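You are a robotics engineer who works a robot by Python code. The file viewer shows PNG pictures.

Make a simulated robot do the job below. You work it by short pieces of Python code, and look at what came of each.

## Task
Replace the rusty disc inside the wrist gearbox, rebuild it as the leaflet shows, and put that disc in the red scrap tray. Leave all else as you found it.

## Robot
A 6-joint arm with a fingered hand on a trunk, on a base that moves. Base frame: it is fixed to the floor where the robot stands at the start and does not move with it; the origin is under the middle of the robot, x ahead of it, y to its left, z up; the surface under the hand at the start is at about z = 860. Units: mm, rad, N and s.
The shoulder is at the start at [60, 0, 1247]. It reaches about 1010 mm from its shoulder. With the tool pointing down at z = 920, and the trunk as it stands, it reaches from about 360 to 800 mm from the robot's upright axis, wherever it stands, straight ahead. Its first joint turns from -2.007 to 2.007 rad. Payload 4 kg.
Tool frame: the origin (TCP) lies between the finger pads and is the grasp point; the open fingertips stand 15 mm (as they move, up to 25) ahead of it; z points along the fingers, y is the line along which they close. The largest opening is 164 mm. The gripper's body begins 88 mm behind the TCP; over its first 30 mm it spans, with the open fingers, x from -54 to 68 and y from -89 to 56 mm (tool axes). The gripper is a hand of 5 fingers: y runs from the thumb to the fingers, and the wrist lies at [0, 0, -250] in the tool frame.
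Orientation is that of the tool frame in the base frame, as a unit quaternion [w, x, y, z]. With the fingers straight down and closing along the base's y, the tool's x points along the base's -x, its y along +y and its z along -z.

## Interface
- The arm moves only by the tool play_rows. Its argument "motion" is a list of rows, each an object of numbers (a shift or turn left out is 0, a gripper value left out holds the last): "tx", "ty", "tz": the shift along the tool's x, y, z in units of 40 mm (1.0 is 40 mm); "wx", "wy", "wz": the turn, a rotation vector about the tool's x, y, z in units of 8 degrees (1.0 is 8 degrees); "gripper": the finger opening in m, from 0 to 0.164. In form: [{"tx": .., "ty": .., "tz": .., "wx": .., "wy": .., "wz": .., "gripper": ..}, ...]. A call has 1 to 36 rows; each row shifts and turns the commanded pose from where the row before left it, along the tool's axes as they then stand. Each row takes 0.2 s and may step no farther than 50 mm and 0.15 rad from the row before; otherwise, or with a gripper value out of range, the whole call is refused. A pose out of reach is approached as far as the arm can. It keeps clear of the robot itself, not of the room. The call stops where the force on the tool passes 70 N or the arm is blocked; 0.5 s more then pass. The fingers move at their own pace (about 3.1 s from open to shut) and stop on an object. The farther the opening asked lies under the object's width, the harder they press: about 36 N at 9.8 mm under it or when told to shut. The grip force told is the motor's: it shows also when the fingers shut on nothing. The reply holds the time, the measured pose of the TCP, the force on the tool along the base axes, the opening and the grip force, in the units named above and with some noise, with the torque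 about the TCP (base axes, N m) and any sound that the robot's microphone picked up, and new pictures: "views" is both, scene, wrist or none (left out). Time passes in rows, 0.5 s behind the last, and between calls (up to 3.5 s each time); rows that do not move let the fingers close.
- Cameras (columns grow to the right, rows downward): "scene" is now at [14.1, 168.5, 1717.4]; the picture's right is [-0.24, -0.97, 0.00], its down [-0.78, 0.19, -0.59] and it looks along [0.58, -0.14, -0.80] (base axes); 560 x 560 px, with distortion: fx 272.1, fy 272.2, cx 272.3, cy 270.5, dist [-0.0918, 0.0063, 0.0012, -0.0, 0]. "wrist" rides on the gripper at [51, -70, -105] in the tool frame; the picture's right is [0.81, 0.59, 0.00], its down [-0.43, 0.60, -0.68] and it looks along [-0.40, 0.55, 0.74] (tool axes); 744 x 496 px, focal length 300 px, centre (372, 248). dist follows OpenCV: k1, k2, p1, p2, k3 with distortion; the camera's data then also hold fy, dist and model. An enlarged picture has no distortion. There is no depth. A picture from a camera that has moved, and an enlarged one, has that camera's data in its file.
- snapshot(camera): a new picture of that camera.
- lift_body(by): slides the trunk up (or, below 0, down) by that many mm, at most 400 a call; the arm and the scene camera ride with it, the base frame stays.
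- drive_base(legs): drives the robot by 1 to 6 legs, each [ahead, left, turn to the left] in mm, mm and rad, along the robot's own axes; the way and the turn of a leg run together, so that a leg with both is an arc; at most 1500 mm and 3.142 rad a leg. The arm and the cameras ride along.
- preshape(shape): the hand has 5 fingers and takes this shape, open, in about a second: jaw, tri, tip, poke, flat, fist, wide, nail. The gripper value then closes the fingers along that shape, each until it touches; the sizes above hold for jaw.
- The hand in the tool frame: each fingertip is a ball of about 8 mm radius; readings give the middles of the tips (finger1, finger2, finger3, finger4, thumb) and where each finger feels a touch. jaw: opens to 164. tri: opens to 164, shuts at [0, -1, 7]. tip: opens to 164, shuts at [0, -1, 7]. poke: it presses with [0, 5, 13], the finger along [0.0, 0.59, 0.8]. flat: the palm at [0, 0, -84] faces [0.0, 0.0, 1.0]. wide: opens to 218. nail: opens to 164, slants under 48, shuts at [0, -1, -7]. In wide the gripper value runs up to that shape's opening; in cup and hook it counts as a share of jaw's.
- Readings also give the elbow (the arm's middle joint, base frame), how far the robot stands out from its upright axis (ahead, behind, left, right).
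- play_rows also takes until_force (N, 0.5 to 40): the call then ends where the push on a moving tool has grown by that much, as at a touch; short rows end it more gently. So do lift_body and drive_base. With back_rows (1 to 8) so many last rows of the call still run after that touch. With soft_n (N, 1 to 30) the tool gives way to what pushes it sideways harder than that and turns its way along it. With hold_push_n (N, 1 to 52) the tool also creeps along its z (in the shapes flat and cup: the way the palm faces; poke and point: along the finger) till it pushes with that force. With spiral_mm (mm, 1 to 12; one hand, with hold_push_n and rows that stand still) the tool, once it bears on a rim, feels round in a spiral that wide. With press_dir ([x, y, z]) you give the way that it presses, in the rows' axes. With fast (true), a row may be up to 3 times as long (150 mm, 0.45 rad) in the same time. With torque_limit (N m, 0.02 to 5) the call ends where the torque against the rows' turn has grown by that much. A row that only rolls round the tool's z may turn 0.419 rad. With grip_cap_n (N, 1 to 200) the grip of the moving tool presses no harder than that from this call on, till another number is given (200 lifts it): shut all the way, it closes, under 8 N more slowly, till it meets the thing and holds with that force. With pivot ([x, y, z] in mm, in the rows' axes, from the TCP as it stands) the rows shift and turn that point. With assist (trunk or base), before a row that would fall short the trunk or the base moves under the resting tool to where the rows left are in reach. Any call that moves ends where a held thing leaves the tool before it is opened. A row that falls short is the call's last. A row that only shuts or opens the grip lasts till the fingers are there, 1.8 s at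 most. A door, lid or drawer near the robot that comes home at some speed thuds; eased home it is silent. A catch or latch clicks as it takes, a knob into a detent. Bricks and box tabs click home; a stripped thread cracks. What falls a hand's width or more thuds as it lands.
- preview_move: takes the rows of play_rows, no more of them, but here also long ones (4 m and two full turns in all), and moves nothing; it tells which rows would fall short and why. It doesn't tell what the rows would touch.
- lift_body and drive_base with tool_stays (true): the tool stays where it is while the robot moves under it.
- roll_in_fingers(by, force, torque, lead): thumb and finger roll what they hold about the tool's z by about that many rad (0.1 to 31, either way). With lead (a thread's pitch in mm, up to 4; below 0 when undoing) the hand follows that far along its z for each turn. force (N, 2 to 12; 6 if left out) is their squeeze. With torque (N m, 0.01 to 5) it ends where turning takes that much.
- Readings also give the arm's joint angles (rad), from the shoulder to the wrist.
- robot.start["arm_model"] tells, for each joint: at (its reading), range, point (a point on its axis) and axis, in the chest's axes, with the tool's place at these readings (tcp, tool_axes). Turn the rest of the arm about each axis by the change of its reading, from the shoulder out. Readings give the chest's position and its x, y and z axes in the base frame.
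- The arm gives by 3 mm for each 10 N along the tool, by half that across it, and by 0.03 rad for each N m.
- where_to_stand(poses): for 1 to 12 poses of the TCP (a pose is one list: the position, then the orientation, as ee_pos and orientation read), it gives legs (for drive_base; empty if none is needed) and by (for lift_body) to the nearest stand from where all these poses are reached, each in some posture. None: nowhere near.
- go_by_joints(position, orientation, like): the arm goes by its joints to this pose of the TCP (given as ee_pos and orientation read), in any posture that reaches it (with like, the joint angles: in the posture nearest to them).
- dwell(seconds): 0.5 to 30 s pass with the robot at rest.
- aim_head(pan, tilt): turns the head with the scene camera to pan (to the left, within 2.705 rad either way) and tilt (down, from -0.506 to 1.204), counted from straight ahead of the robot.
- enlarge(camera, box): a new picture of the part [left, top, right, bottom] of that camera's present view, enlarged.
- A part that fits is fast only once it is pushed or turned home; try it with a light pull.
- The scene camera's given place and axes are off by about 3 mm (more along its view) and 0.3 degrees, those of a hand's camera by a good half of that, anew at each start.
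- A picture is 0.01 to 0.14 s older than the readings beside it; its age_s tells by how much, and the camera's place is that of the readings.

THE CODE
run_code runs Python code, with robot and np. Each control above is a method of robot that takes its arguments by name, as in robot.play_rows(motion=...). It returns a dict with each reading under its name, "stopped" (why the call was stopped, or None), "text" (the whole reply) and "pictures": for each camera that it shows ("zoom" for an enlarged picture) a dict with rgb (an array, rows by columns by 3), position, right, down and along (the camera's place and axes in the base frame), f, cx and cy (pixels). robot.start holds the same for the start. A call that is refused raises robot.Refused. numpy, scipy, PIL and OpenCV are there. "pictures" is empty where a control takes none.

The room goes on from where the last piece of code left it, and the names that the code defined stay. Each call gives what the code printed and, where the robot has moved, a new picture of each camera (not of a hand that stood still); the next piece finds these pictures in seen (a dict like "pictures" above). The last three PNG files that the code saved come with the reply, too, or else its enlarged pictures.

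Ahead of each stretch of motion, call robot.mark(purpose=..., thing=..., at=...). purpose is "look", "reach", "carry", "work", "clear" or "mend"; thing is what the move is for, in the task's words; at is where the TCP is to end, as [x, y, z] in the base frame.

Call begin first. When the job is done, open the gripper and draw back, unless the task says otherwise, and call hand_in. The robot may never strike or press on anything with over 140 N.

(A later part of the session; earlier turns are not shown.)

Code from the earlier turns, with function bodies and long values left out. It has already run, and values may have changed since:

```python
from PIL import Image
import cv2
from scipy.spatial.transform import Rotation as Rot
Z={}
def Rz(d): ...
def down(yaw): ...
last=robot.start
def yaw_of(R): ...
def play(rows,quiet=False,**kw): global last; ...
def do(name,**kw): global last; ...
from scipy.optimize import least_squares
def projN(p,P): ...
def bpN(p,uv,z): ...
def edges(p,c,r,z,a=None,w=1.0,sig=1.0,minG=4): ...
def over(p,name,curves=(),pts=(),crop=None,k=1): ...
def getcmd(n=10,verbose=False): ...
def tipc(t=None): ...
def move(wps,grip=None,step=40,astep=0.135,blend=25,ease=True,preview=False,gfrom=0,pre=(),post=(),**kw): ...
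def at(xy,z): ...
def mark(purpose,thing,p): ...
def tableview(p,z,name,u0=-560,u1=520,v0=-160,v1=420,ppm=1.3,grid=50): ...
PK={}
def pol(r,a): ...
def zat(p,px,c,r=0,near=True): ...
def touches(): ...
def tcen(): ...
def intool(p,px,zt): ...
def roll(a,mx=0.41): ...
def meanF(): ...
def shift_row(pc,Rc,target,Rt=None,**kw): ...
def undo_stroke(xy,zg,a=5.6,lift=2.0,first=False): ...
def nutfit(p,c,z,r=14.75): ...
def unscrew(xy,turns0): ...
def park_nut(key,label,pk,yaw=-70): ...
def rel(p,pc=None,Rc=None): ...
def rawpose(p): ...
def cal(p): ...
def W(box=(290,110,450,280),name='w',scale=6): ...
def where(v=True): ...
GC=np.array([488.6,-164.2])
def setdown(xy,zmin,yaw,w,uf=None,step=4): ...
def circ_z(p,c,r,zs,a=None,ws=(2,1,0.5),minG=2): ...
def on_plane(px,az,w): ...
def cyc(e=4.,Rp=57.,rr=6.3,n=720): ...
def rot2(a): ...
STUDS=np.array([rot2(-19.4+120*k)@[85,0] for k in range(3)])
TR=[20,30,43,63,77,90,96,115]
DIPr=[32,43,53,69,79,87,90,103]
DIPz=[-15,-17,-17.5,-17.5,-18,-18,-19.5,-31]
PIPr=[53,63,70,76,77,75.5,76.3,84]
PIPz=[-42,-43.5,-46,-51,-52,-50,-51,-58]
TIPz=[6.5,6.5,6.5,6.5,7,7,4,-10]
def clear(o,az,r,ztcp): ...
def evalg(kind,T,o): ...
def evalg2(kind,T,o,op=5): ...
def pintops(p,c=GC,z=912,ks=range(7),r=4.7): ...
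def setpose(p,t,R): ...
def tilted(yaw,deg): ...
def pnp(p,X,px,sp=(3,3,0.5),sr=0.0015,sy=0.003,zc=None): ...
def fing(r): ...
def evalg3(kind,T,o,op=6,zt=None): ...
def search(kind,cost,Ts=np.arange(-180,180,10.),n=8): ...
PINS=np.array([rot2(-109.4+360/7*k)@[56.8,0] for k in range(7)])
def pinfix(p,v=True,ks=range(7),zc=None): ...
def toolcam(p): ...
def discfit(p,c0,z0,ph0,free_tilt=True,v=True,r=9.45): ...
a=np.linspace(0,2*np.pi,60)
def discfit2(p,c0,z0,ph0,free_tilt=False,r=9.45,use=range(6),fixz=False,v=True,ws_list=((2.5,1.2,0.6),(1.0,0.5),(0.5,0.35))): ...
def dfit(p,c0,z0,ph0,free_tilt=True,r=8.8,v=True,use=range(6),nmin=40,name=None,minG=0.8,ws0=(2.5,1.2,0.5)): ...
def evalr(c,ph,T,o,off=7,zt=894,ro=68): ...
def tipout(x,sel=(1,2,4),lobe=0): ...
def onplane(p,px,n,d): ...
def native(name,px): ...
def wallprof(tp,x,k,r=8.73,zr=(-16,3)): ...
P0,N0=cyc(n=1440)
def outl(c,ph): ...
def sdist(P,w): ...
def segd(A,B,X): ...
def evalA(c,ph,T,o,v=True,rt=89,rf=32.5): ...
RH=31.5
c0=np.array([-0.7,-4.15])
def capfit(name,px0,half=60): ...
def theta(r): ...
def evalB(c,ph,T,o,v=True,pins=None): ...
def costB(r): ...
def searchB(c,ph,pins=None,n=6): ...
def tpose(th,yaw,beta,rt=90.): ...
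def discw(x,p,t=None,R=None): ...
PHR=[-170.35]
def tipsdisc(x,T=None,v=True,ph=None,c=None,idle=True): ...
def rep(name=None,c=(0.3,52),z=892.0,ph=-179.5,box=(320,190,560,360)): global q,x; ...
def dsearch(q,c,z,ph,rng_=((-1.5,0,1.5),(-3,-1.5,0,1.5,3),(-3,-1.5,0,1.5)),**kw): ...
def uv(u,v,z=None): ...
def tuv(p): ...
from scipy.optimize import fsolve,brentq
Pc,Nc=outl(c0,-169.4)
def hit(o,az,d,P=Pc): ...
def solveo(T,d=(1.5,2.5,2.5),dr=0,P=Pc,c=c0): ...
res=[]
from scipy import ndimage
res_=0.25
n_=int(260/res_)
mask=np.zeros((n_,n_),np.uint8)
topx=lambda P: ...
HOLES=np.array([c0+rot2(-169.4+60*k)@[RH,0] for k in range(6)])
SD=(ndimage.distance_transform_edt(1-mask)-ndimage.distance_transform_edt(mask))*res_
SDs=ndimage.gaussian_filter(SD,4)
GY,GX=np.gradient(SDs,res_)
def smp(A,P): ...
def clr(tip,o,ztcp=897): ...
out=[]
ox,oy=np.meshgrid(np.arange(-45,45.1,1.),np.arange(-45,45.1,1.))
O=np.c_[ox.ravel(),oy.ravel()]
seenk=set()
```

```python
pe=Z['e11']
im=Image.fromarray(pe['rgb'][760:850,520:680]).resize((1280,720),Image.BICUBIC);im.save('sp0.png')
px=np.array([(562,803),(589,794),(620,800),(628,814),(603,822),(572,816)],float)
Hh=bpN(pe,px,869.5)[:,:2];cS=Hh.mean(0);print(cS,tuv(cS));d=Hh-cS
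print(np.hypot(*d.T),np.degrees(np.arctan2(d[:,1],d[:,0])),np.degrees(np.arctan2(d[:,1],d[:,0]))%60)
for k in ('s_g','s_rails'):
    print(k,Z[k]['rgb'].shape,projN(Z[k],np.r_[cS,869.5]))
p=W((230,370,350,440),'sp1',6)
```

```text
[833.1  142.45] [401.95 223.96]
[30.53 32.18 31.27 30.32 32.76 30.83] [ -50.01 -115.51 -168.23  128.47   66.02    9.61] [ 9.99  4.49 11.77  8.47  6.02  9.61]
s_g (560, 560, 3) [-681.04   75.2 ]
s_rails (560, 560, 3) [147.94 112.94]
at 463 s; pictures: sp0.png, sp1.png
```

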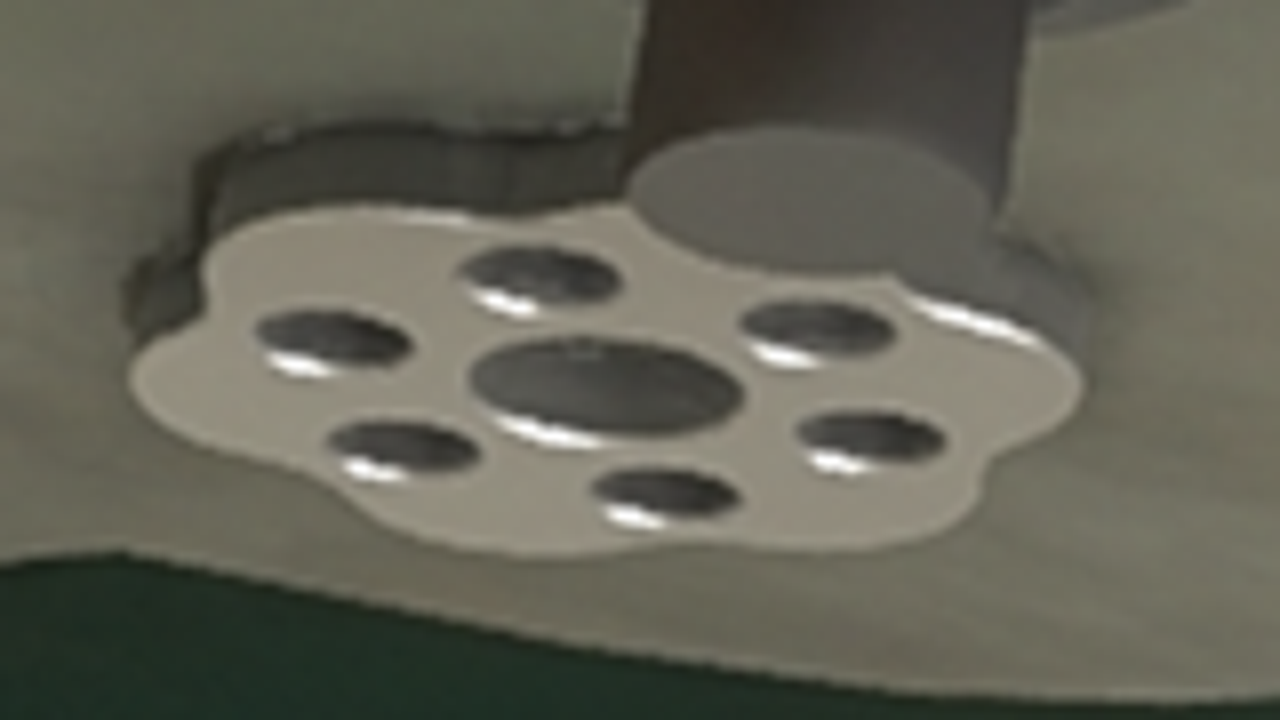

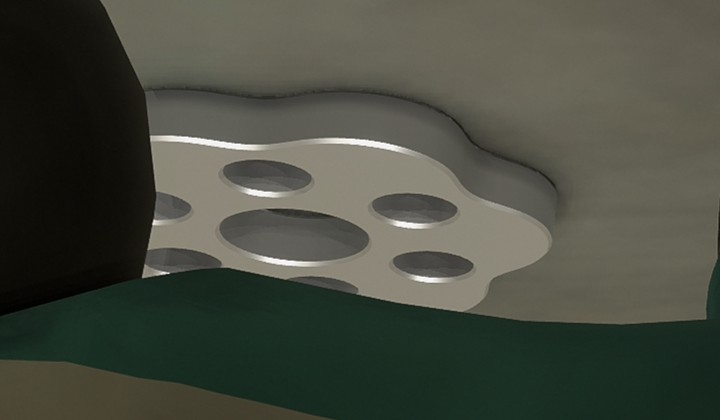

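```python
cS=np.array([833,140.]);TS=129.5;YS=TS+90-360
tS=cS+22.1*rot2(TS)[:,0]
mark('reach','spare disc',at(tS,876))
do('preshape',shape='tri')
pc,Rc,_=getcmd()
wps=[(at(pc[:2]+[25,-3],935),down(-52)),(at(tS+[-15,2],935),down(YS+4)),(at(tS,893),down(YS))]
move(wps,preview=True)
move(wps,grip=77,post=[{}])
t,R,pc,Rc=where()
p=W((270,100,510,340),'g1',6);q=toolcam(p)
print(getcmd()[2])
```

```text
{'stopped': None, 'time_s': 463.8, 'ee_pos': [502.9, 203.2, 906.3], 'force': [0.8, 0.0, 0.4], 'moment': [0.02, 0.0, 0.01], 'grip_width': 160.4, 'finger_force': 0.1, 'joint angles': [-0.901, 0.607, 0.0, 2.138, 0.002, 0.398, -0.216]} yaw -44.9 zaxis [  -0.3   -0.1 -100. ]
   > stops so far: 2, the hardest at 105 N
14 every row is in reach
fingertips at the last pose, as now bent (base frame): [[881.0, 256.0, 902.0], [906.0, 135.0, 886.0], [824.0, 68.0, 886.0], [709.0, 113.0, 904.0], [762.0, 226.0, 886.0]]
{'stopped': None, 'time_s': 467.0, 'ee_pos': [818.1, 157.3, 890.1], 'force': [0.1, 0.3, -0.8], 'moment': [0.0, 0.05, -0.01], 'grip_width': 76.9, 'finger_force': 0.2, 'joint angles': [-0.595, 1.187, 0.0, 0.993, 0.002, 0.96, 1.143]} yaw -140.5 zaxis [   0.    0. -100.]
   > joints allow a turn about the tool's z of: [1.745, -4.014]
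   > stops so far: 2, the hardest at 105 N
true [817.13 157.01 890.93] yaw -140.51 tilt [-0.07  0.13] | cmd [818.57 157.13 892.82] yaw -140.56 | true-cmd [-1.44 -0.12 -1.89]
[[ 110.06  -35.05   -8.16]
 [  27.17   38.03    5.81]
 [ -27.07   37.08    5.9 ]
 [-112.84  -36.85  -11.21]
 [   0.04  -46.02    6.78]]
at 467 s; pictures: scene, wrist, g1.png
```

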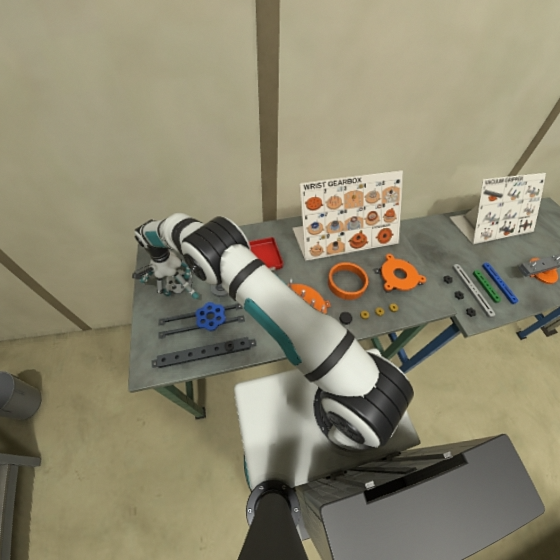

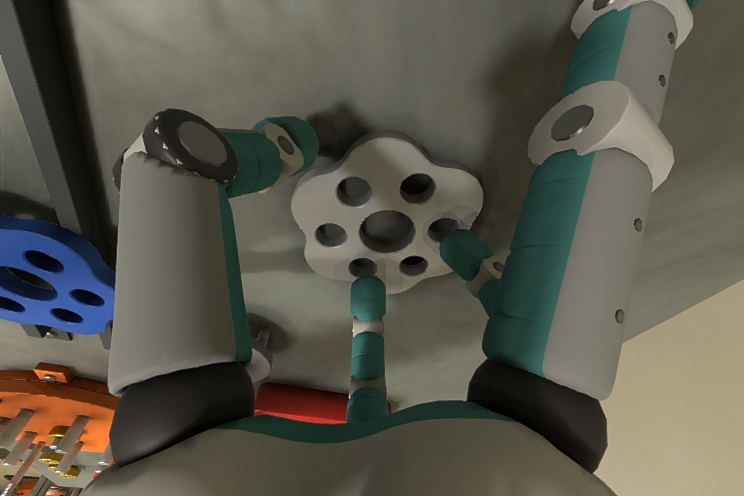

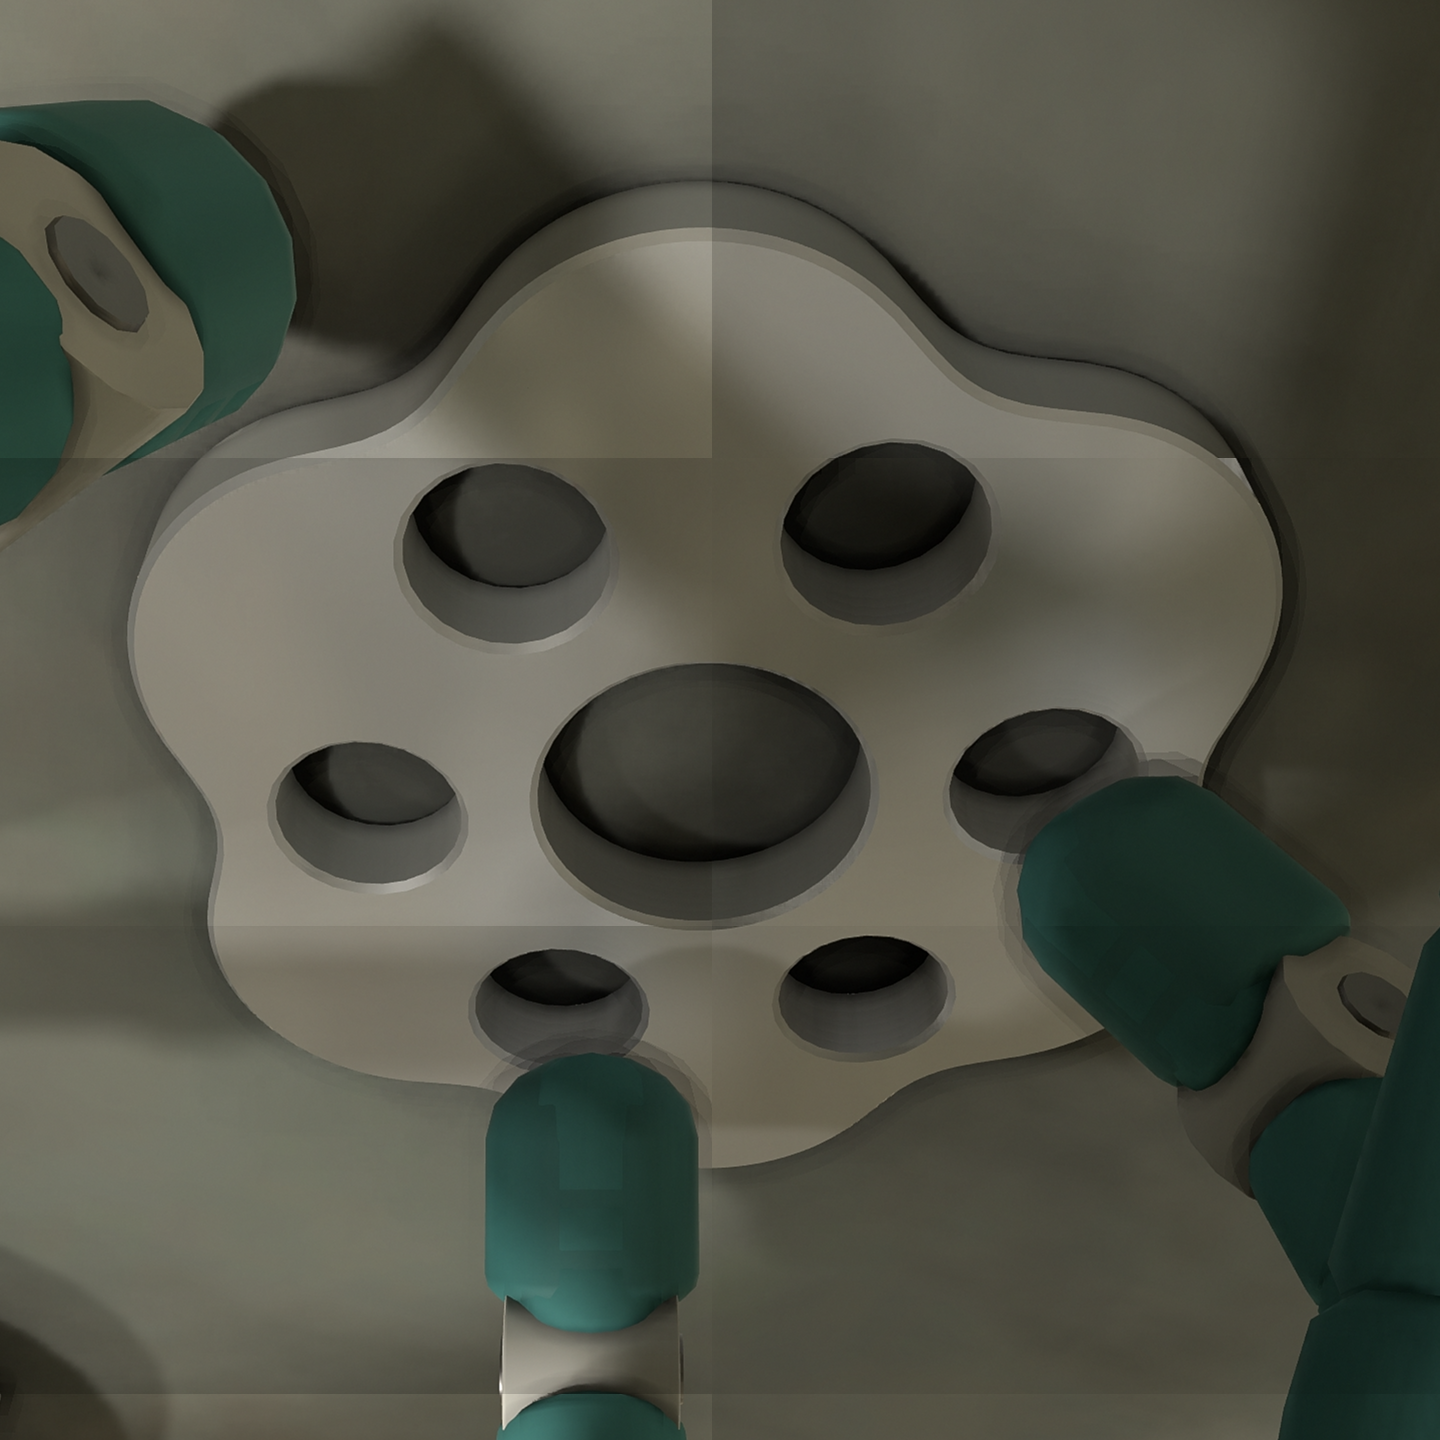

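```python
def dstart(q,px,z):
    Hh=bpN(q,np.array(px,float),z)[:,:2];c=Hh.mean(0);d=Hh-c
    ph=np.degrees(np.angle(np.exp(6j*np.arctan2(d[:,1],d[:,0])).sum()))/6
    z2=q['position'][2]+(z-q['position'][2])*RH/np.hypot(*d.T).mean()
    return bpN(q,np.array(px,float),z2)[:,:2].mean(0),z2,ph
c_,z_,ph_=dstart(q,[(506,552),(886,532),(1040,780),(863,992),(559,1005),(368,812)],878);print(c_,z_,ph_)
x=dfit(q,c_,z_,ph_,name='g1o')
```

```text
[ 2.05 20.9 ] 876.7647400410848 27.465664150635728
disc [  2.17  21.15 876.98  27.36   0.09  -0.27   8.67] n [(0, 63), (1, 72), (2, 55), (3, 72), (4, 71), (5, 72)] med 0.016
at 467 s; pictures: g1o.png
```

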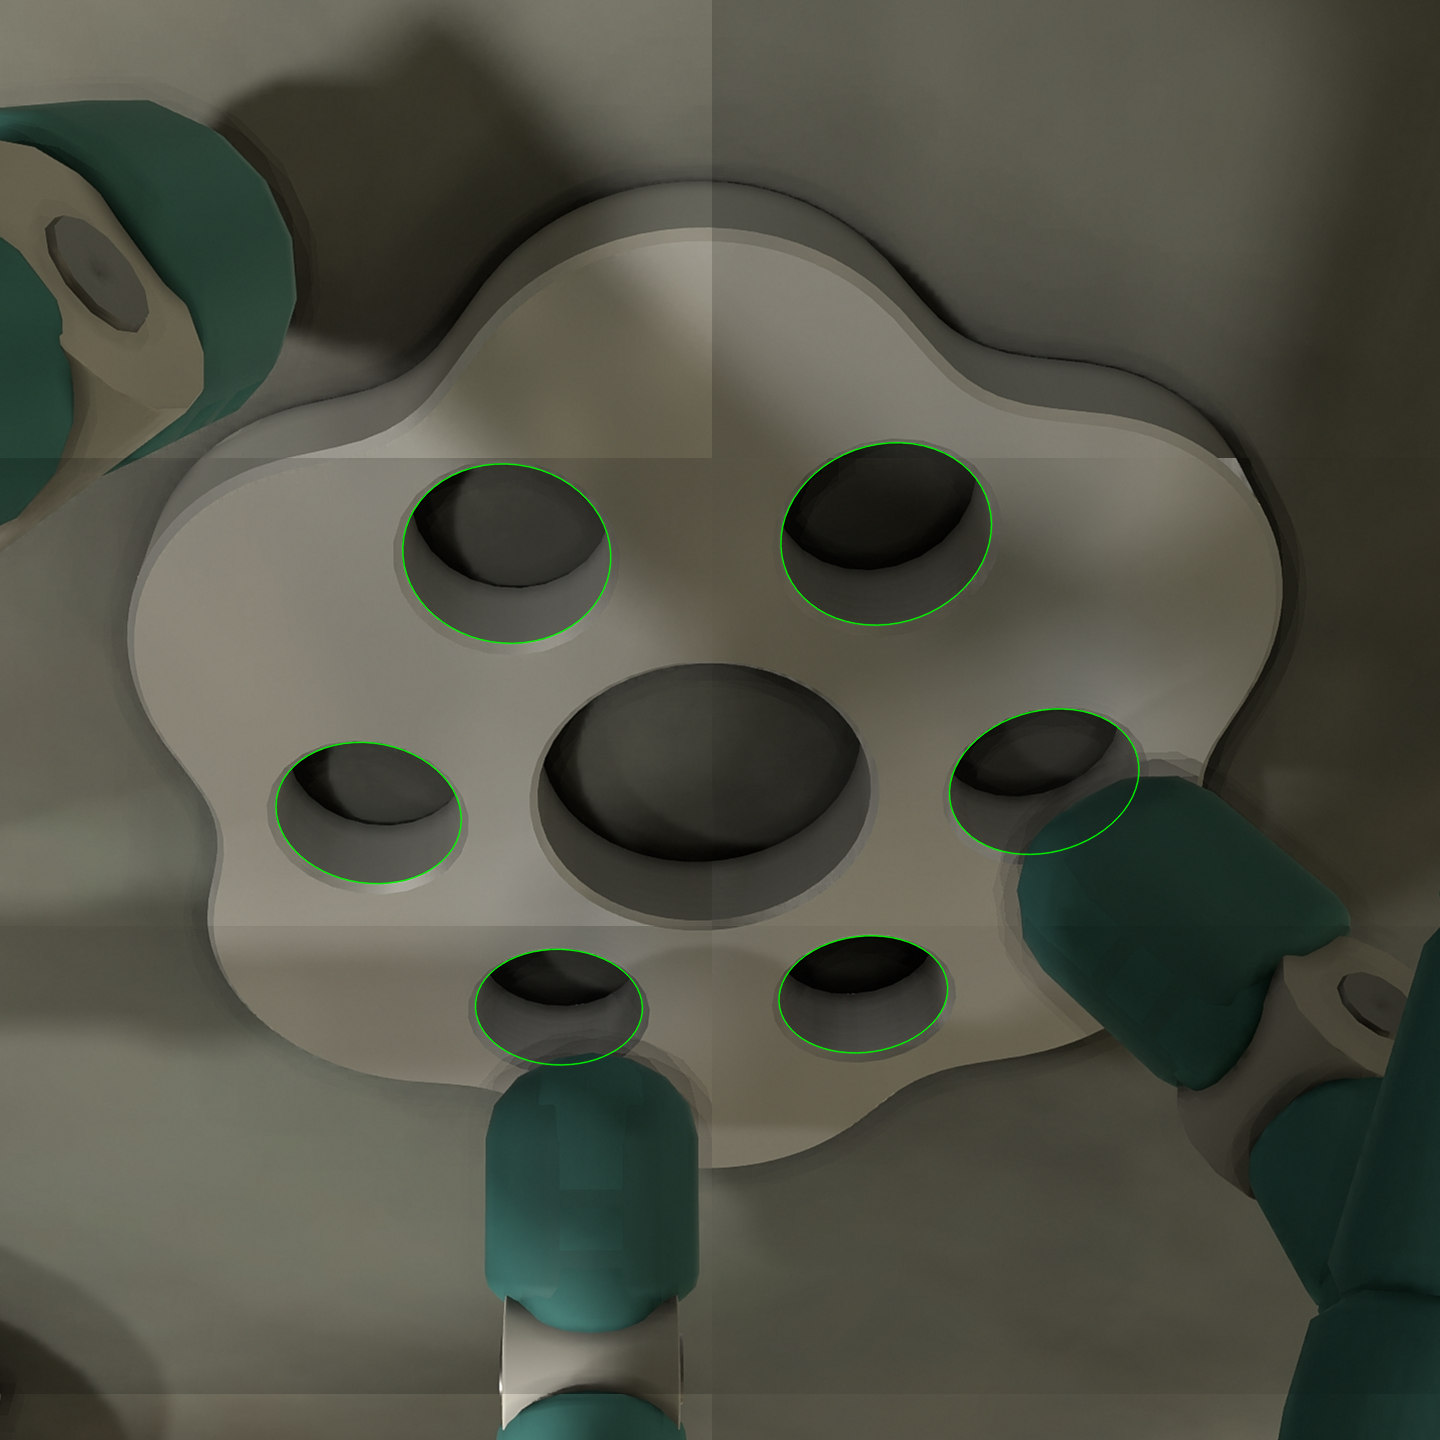

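```python
pc,Rc,_=getcmd();y0=yaw_of(Rc)
cSc=pc[:2]+rot2(y0)@np.array([2.17,20.7]);YS=y0-2.64
tS=cSc-22.3*rot2(YS)[:,1]
RS=tilted(YS,-1.5)
mark('reach','spare disc',at(tS,875))
move([(at(tS,888),RS),(at(tS,872.5),RS)],step=3.5,astep=0.04,blend=2,until_force=5)
def rep(name=None,box=(270,100,510,340),c=None,z=None,ph=None):
    global x,q
    F=meanF();pc,Rc,T=getcmd()
    print('F tool',Rc.T@F,'Fz',F[2],'cmd',pc,'grip',last['grip_width'],last['finger_force']);print('touch',touches());print(T)
    if name:
        q=toolcam(W(box,name,6))
        c=x[:2] if c is None else c;z=x[2] if z is None else z;ph=x[3] if ph is None else ph
        try: x=dfit(q,c,z,ph,nmin=35)
        except Exception as e:
            try: x=dsearch(q,c,z,ph)
            except Exception as e: print(e);return
        Rr=Rot.from_rotvec([x[4]/100,x[5]/100,0]).as_matrix()@Rz(x[3]-30)
        C=touches()
        for i in (4,1,2):
            f=lambda w:Rr.T@(np.array([-w[0],w[1],900-w[2]])-x[:3])+[0,0,9.27]
            w=f(T[i]);hc=np.array([np.sign(w[0])*27.28,15.75])
            g=(-w[1]-46.4) if i==4 else 8.67-np.linalg.norm(w[:2]-hc)
            print(['f1','f2','f3','f4','th'][i],w.round(1),'wall gap %.1f'%g,'' if C[i] is None else 'touch %s'%f(C[i]).round(1))
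rep('g2',c=(0,22.3),z=892.5,ph=30)
```

```text
{'stopped': "stopped in row 7: the force on the tool changed by as much as was asked; the commanded pose now lies on the row's line, as far along as the tool got", 'time_s': 469.1, 'ee_pos': [816.8, 157.9, 876.4], 'force': [-0.7, -0.6, 2.1], 'moment': [0.01, -0.06, 0.01], 'grip_width': 77.0, 'finger_force': 0.1, 'joint angles': [-0.607, 1.208, 0.0, 0.993, -0.028, 0.93, 1.216]} yaw -143.0 zaxis [   1.4   -2.3 -100. ]
   > touch: [-, [32.4, 43.2, 7.6], -, -, [0.9, -49.9, 14.7]]
   > joints allow a turn about the tool's z of: [1.745, -4.189]
   > stops so far: 2, the hardest at 105 N
   > stopped in row 7: the force on the tool changed by as much as was asked; the commanded pose now lies on the row's line, as far along as the tool got
F tool [-0.92  0.11 -2.1 ] Fz 2.1 cmd [816.84 157.64 876.48] grip 77.0 0.1
touch [None, [32.4, 43.2, 7.6], None, None, [0.9, -49.9, 14.7]]
[[ 110.06  -34.96   -8.19]
 [  26.08   37.17    6.87]
 [ -26.86   37.08    5.81]
 [-113.02  -37.23  -11.14]
 [   0.07  -46.9     5.85]]
disc [  1.79  23.74 891.39  30.37  -1.18  -0.62   9.3 ] n [(0, 48), (1, 69), (3, 39), (4, 54), (5, 63)] med 0.104
th [ -2.3 -70.7  11.2] wall gap 24.3 touch [ -3.2 -73.5   2.3]
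f2 [-27.8  13.6  11.3] wall gap 6.4 touch [-34.1  19.7  10.7]
f3 [25.2 13.1 12.1] wall gap 5.3
at 469 s; pictures: scene, wrist, g2.png
```

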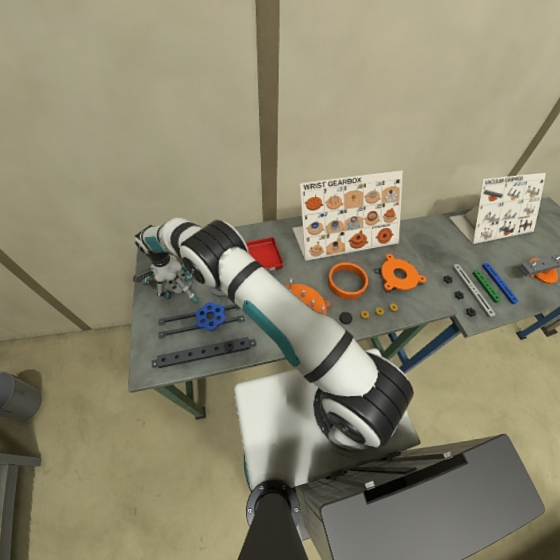

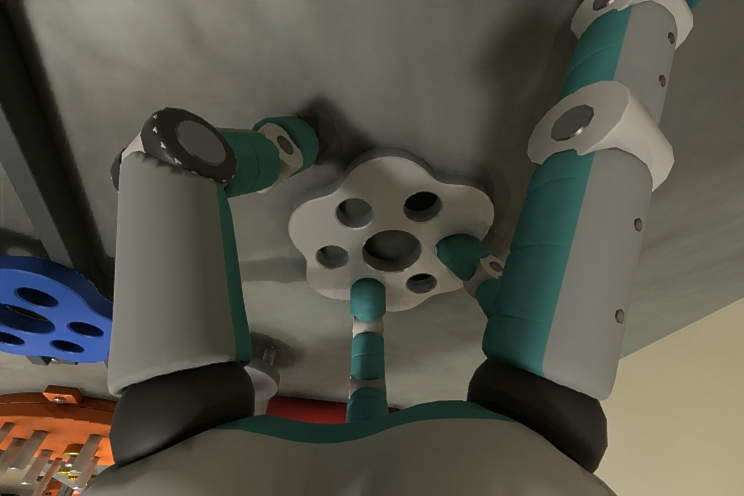

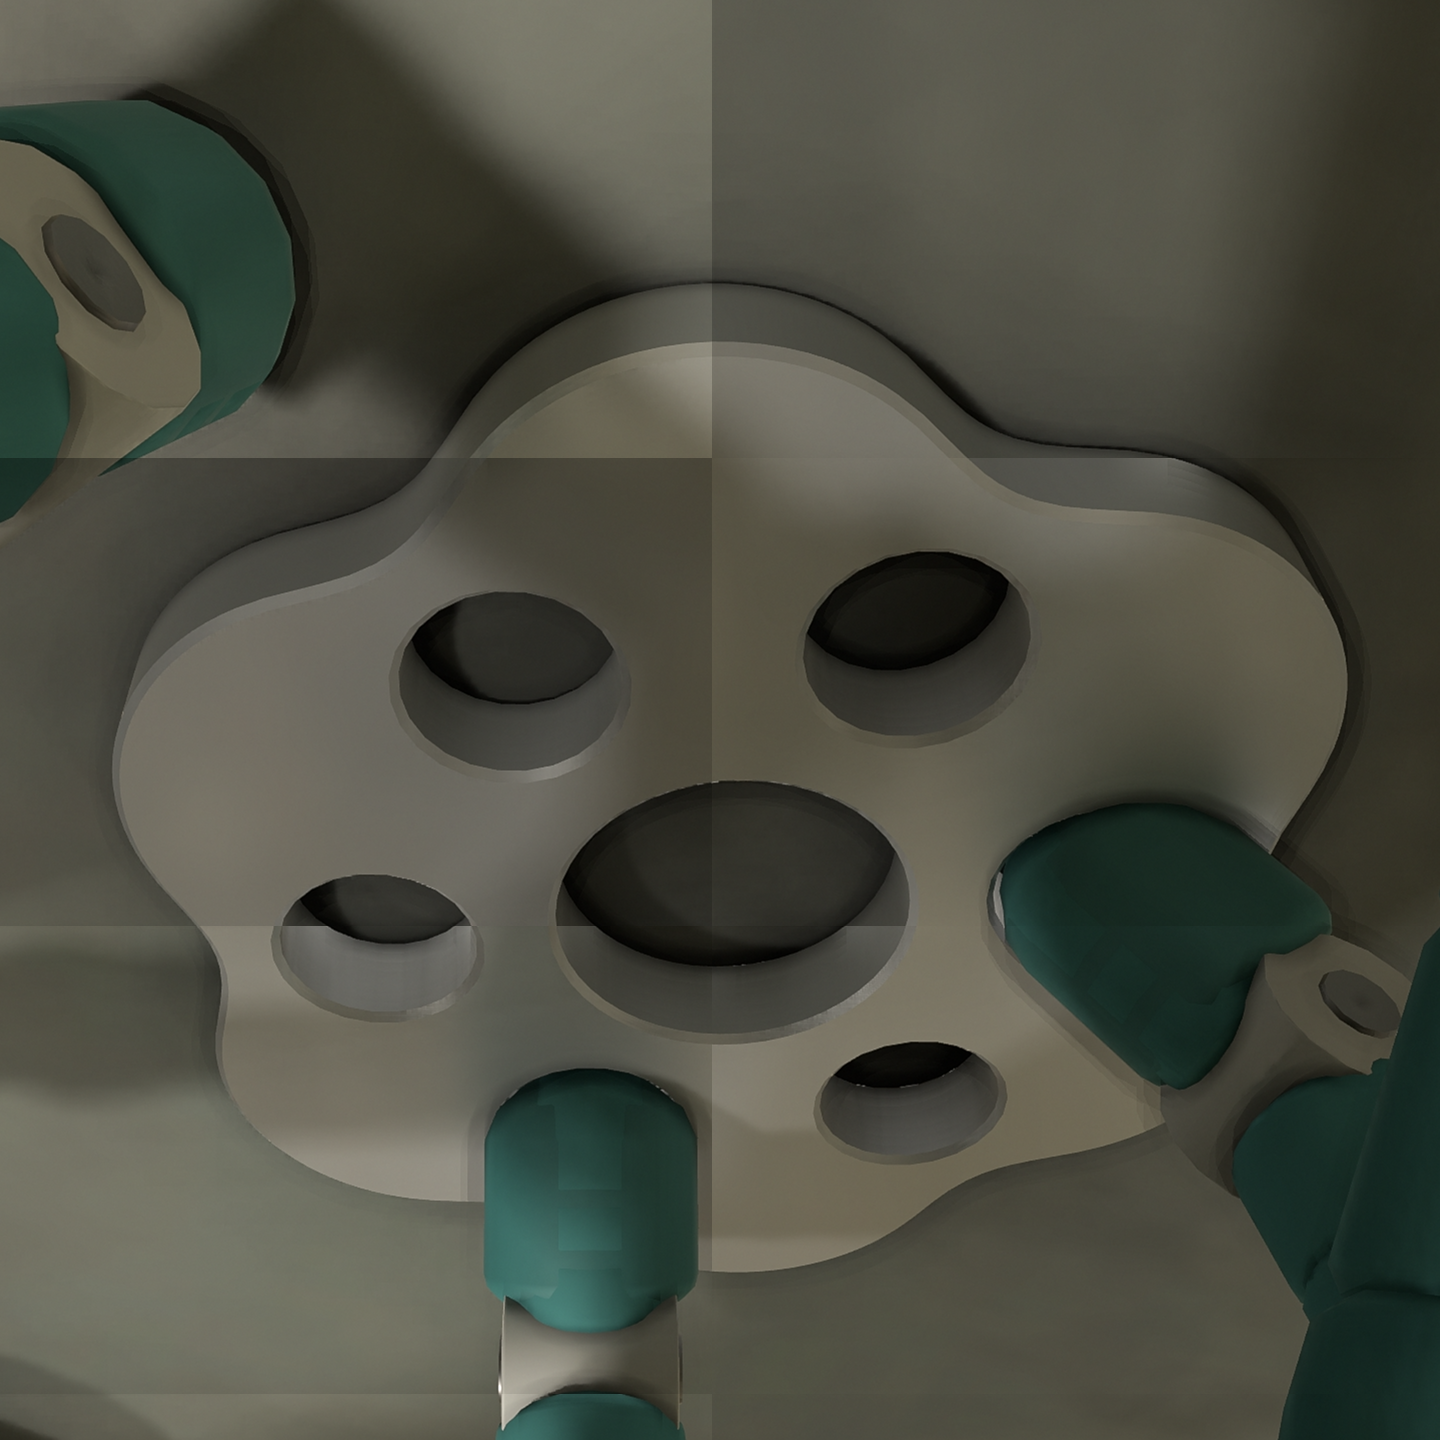

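```python
c_,z_,ph_=dstart(q,[(510,681),(917,643),(1112,905),(910,1098),(590,1125),(378,944)],892);print(c_,z_,ph_)
def dfit2(p,x0,use=range(6),name=None,v=True):
    """like dfit, with the radius held at the bore's 8.67 and narrow windows"""
    x=np.array(list(x0[:6])+[8.67],float)
    def model(x,k):
        Rr=Rot.from_rotvec([x[4]/100,x[5]/100,0]).as_matrix()
        return x[:3]+Rr@np.r_[rot2(x[3]+60*k)@[RH,0],0],Rr
    for w in (0.9,0.5,0.35,0.3):
        E=[]
        for k in use:
            c,_=model(x,k)
            try: E.append((k,edges(p,c[:2],8.67,c[2],np.arange(0,360,5.),w,minG=0.8)))
            except Exception: pass
        def f(y):
            xx=np.r_[y,8.67];out=[]
            for k,uvv in E:
                if len(uvv)==0: continue
                c,Rr=model(xx,k);d=p['along']+((uvv[:,0]-p['cx'])/p['f'])[:,None]*p['right']+((uvv[:,1]-p['cy'])/p['f'])[:,None]*p['down']
                n=Rr[:,2];P=p['position']+d*(((c-p['position'])@n)/(d@n))[:,None];out.append(np.linalg.norm(P-c,axis=1)-8.67)
            return np.r_[np.concatenate(out),y[4:6]*0.05]
        s=least_squares(f,x[:6],loss='cauchy',f_scale=0.1);x=np.r_[s.x,8.67]
    if v: print('disc',x,[(k,len(u)) for k,u in E],'med %.3f'%np.median(np.abs(s.fun)))
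    if name: over(p,name,curves=[model(x,k)[0]+x[6]*np.c_[np.cos(a),np.sin(a),0*a]@model(x,k)[1].T for k in range(6)])
    return x
def rel(x,T=None):
    T=getcmd()[2] if T is None else T
    Rr=Rot.from_rotvec([x[4]/100,x[5]/100,0]).as_matrix()@Rz((x[3]%60)-30);C=touches()
    f=lambda w:Rr.T@(np.array([-w[0],w[1],900-w[2]])-x[:3])+[0,0,9.27]
    for i in (4,1,2):
        w=f(T[i]);hc=np.array([np.sign(w[0])*27.28,15.75])
        g=(-w[1]-46.4) if i==4 else 8.67-np.linalg.norm(w[:2]-hc)
        print(['f1','f2','f3','f4','th'][i],w.round(1),'wall gap %.1f'%g,'' if C[i] is None else 'touch %s'%f(C[i]).round(1))
x=dfit2(q,[c_[0],c_[1],z_,ph_%60,-2.6,0],use=(1,3,4,5),name='g2o');rel(x)
```

```text
[ 0.91 23.31] 891.8372837064983 29.56549049297199
disc [  1.25  23.31 891.48  29.87  -2.36  -0.2    8.67] [(1, 64), (3, 72), (4, 71), (5, 72)] med 0.023
th [ -1.1 -70.2  10. ] wall gap 23.8 touch [ -2.  -73.1   1.4]
f2 [-27.4  13.6  11.4] wall gap 6.6 touch [-33.7  19.8  10.7]
f3 [25.8 13.7 12.1] wall gap 6.2
at 469 s; pictures: scene, wrist, g2o.png
```

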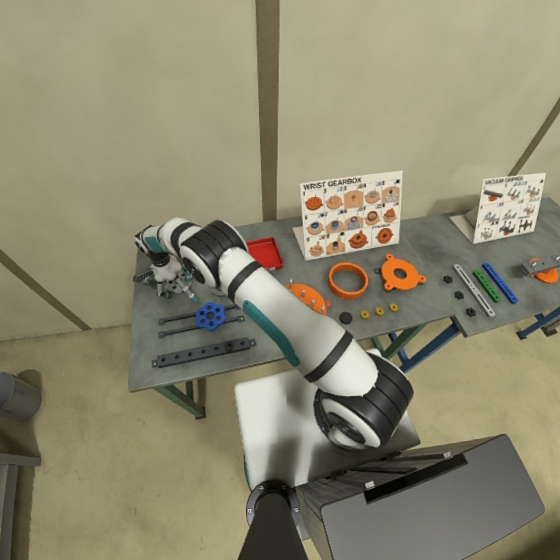

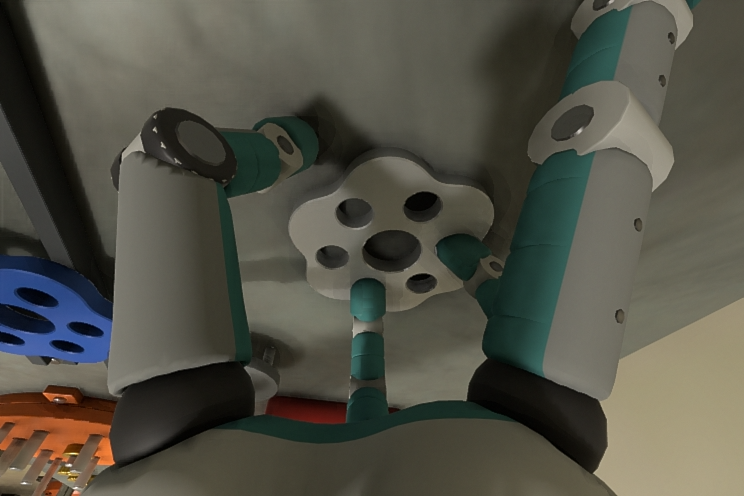

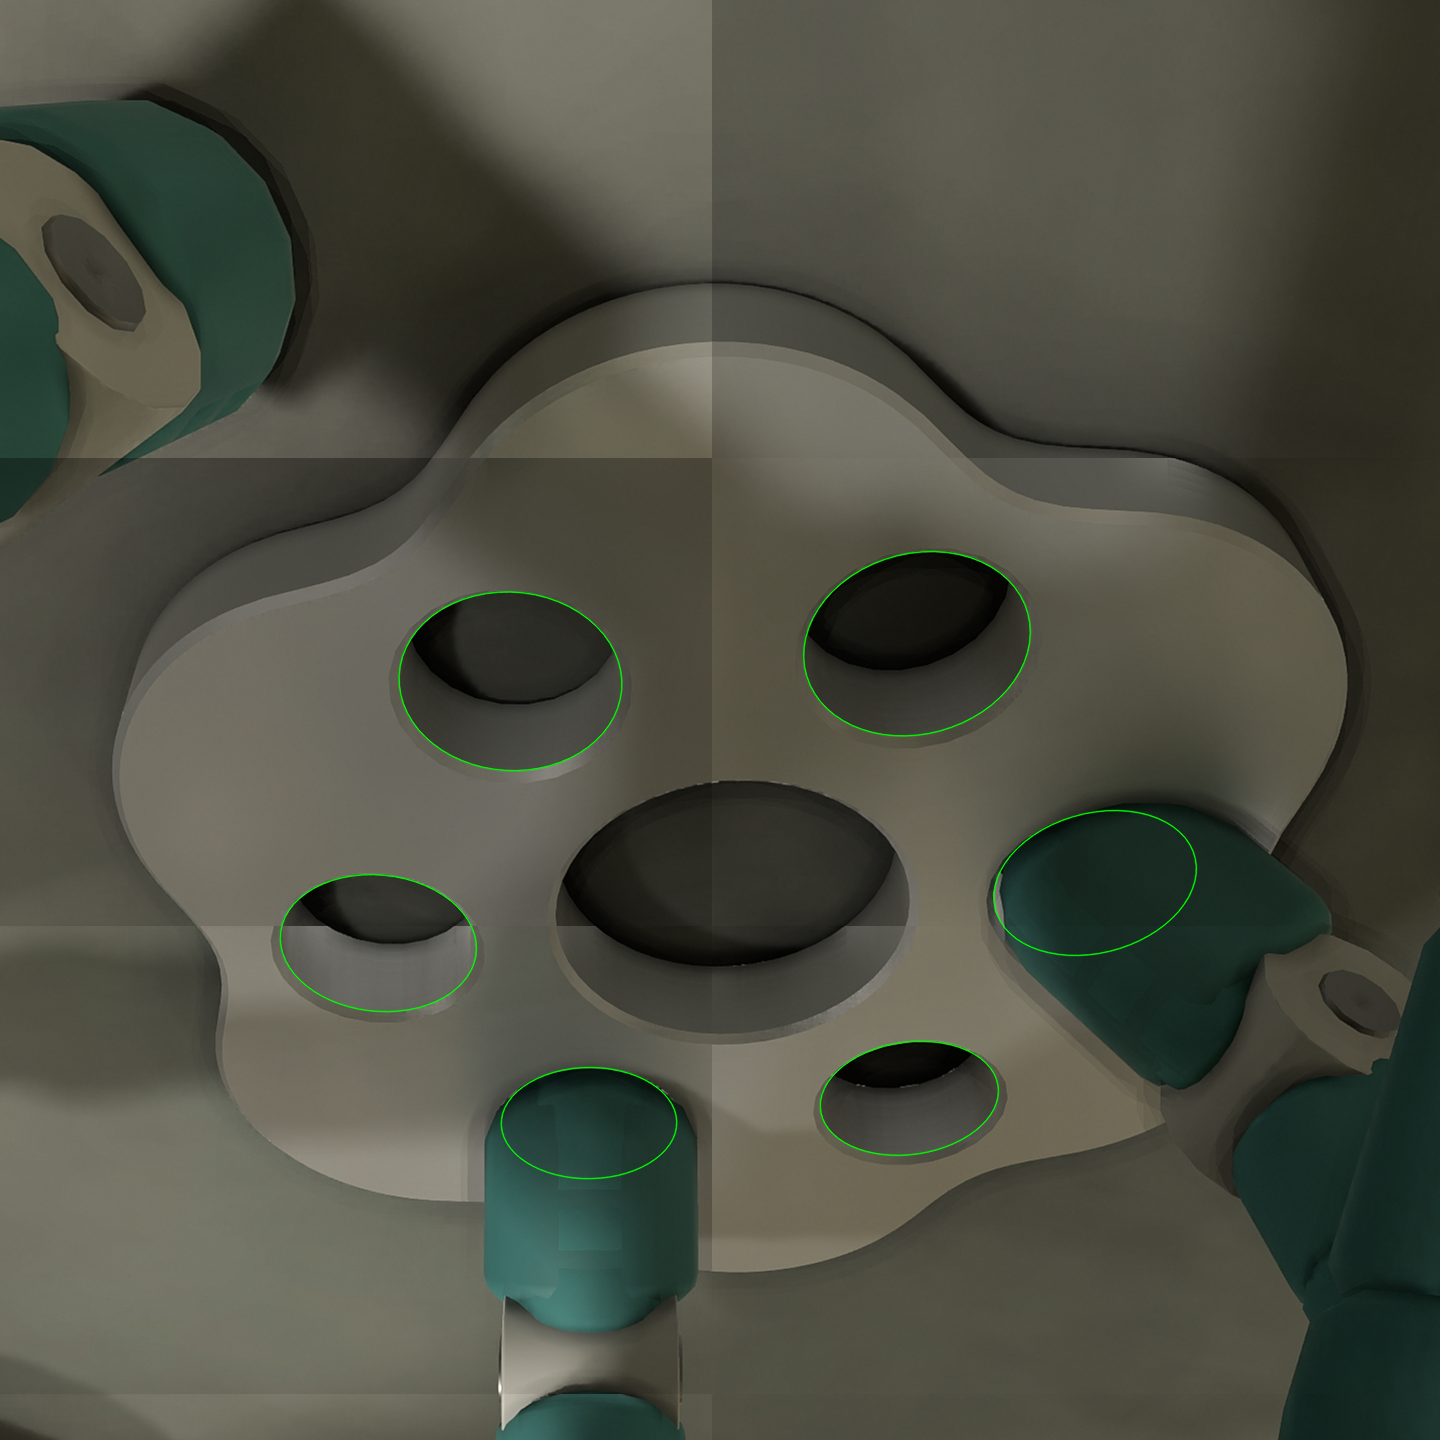

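```python
play([{'ty':2/40,'gripper':0.071},{'ty':2/40,'gripper':0.066},{'ty':1.5/40,'gripper':0.062},{},{'tz':1.0/40},{},{},{}],grip_cap_n=5.5)
def rep(name=None,box=(270,100,510,340),x0=None,use=(1,3,4,5),scan=True):
    global x,q
    F=meanF();pc,Rc,T=getcmd()
    print('F tool',Rc.T@F,'Fz',F[2],'cmd',pc,'grip',last['grip_width'],last['finger_force']);print('touch',touches());print(T)
    if name:
        q=toolcam(W(box,name,6))
        x0=np.array(x if x0 is None else x0,float)[:6]
        if scan:
            # coarse search on the hole edges
            g=cv2.GaussianBlur(cv2.cvtColor(np.ascontiguousarray(q['rgb']),cv2.COLOR_RGB2GRAY).astype(np.float32),(0,0),3)
            gm=np.hypot(cv2.Sobel(g,cv2.CV_32F,1,0),cv2.Sobel(g,cv2.CV_32F,0,1));gm=np.minimum(gm,np.percentile(gm,96))
            aa=np.linspace(0,2*np.pi,24,endpoint=False)
            def score(y):
                Rr=Rot.from_rotvec([y[4]/100,y[5]/100,0]).as_matrix()
                P=np.vstack([np.c_[rot2(y[3]+60*k)@[RH,0]+8.67*np.c_[np.cos(aa),np.sin(aa)],0*aa] for k in use])@Rr.T+y[:3]
                u_=projN(q,P);return ndimage.map_coordinates(gm,[u_[:,1],u_[:,0]],order=1).mean()
            best=max(((score(x0+[dx,dy,dz,dp,0,0]),dx,dy,dz,dp) for dx in np.arange(-3,3.1,.75) for dy in np.arange(-6,6.1,.75) for dz in np.arange(-4,4.1,1.) for dp in (-3,-1.5,0,1.5,3)))
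            x0=x0+[best[1],best[2],best[3],best[4],0,0]
        x=dfit2(q,x0,use=use,name=name+'o');rel(x,T)
rep('g3',x0=[1,17.5,892,30,-2.4,0])
```

```text
{'stopped': None, 'time_s': 471.2, 'ee_pos': [820.5, 152.7, 876.6], 'force': [0.4, -1.1, 3.7], 'moment': [-0.08, -0.02, -0.02], 'grip_width': 61.8, 'finger_force': 2.4, 'joint angles': [-0.599, 1.216, 0.0, 0.976, -0.03, 0.939, 1.211]} yaw -143.0 zaxis [   1.5   -2.  -100. ]
   > mean force: [-0.22, -0.84, 2.91]
   > touch: [-, [18.5, 27.8, 7.4], [-18.2, 30.0, 9.7], -, [0.7, -30.4, 6.6]]
   > joints allow a turn about the tool's z of: [1.745, -4.189]
   > stops so far: 2, the hardest at 105 N
F tool [-0.68  0.62 -2.89] Fz 2.91 cmd [820.17 153.18 875.99] grip 61.8 2.4
touch [None, [18.5, 27.8, 7.4], [-18.2, 30.0, 9.7], None, [0.7, -30.4, 6.6]]
[[ 94.96 -30.9    2.14]
 [ 23.05  30.01   6.23]
 [-25.08  29.91   6.14]
 [-98.81 -31.95   0.16]
 [  0.   -37.18   6.08]]
disc [  1.21  16.48 891.08  29.88  -2.61  -0.14   8.67] [(1, 66), (3, 72), (4, 71), (5, 71)] med 0.022
th [ -1.1 -53.7  10.7] wall gap 7.3 touch [ -1.8 -46.9  10.4]
f2 [-24.3  13.4  12.4] wall gap 4.9 touch [-19.7  11.2  11.1]
f3 [23.8 13.4 12.4] wall gap 4.5 touch [17.  13.6  8.8]
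at 471 s; pictures: scene, wrist, g3.png, g3o.png
```

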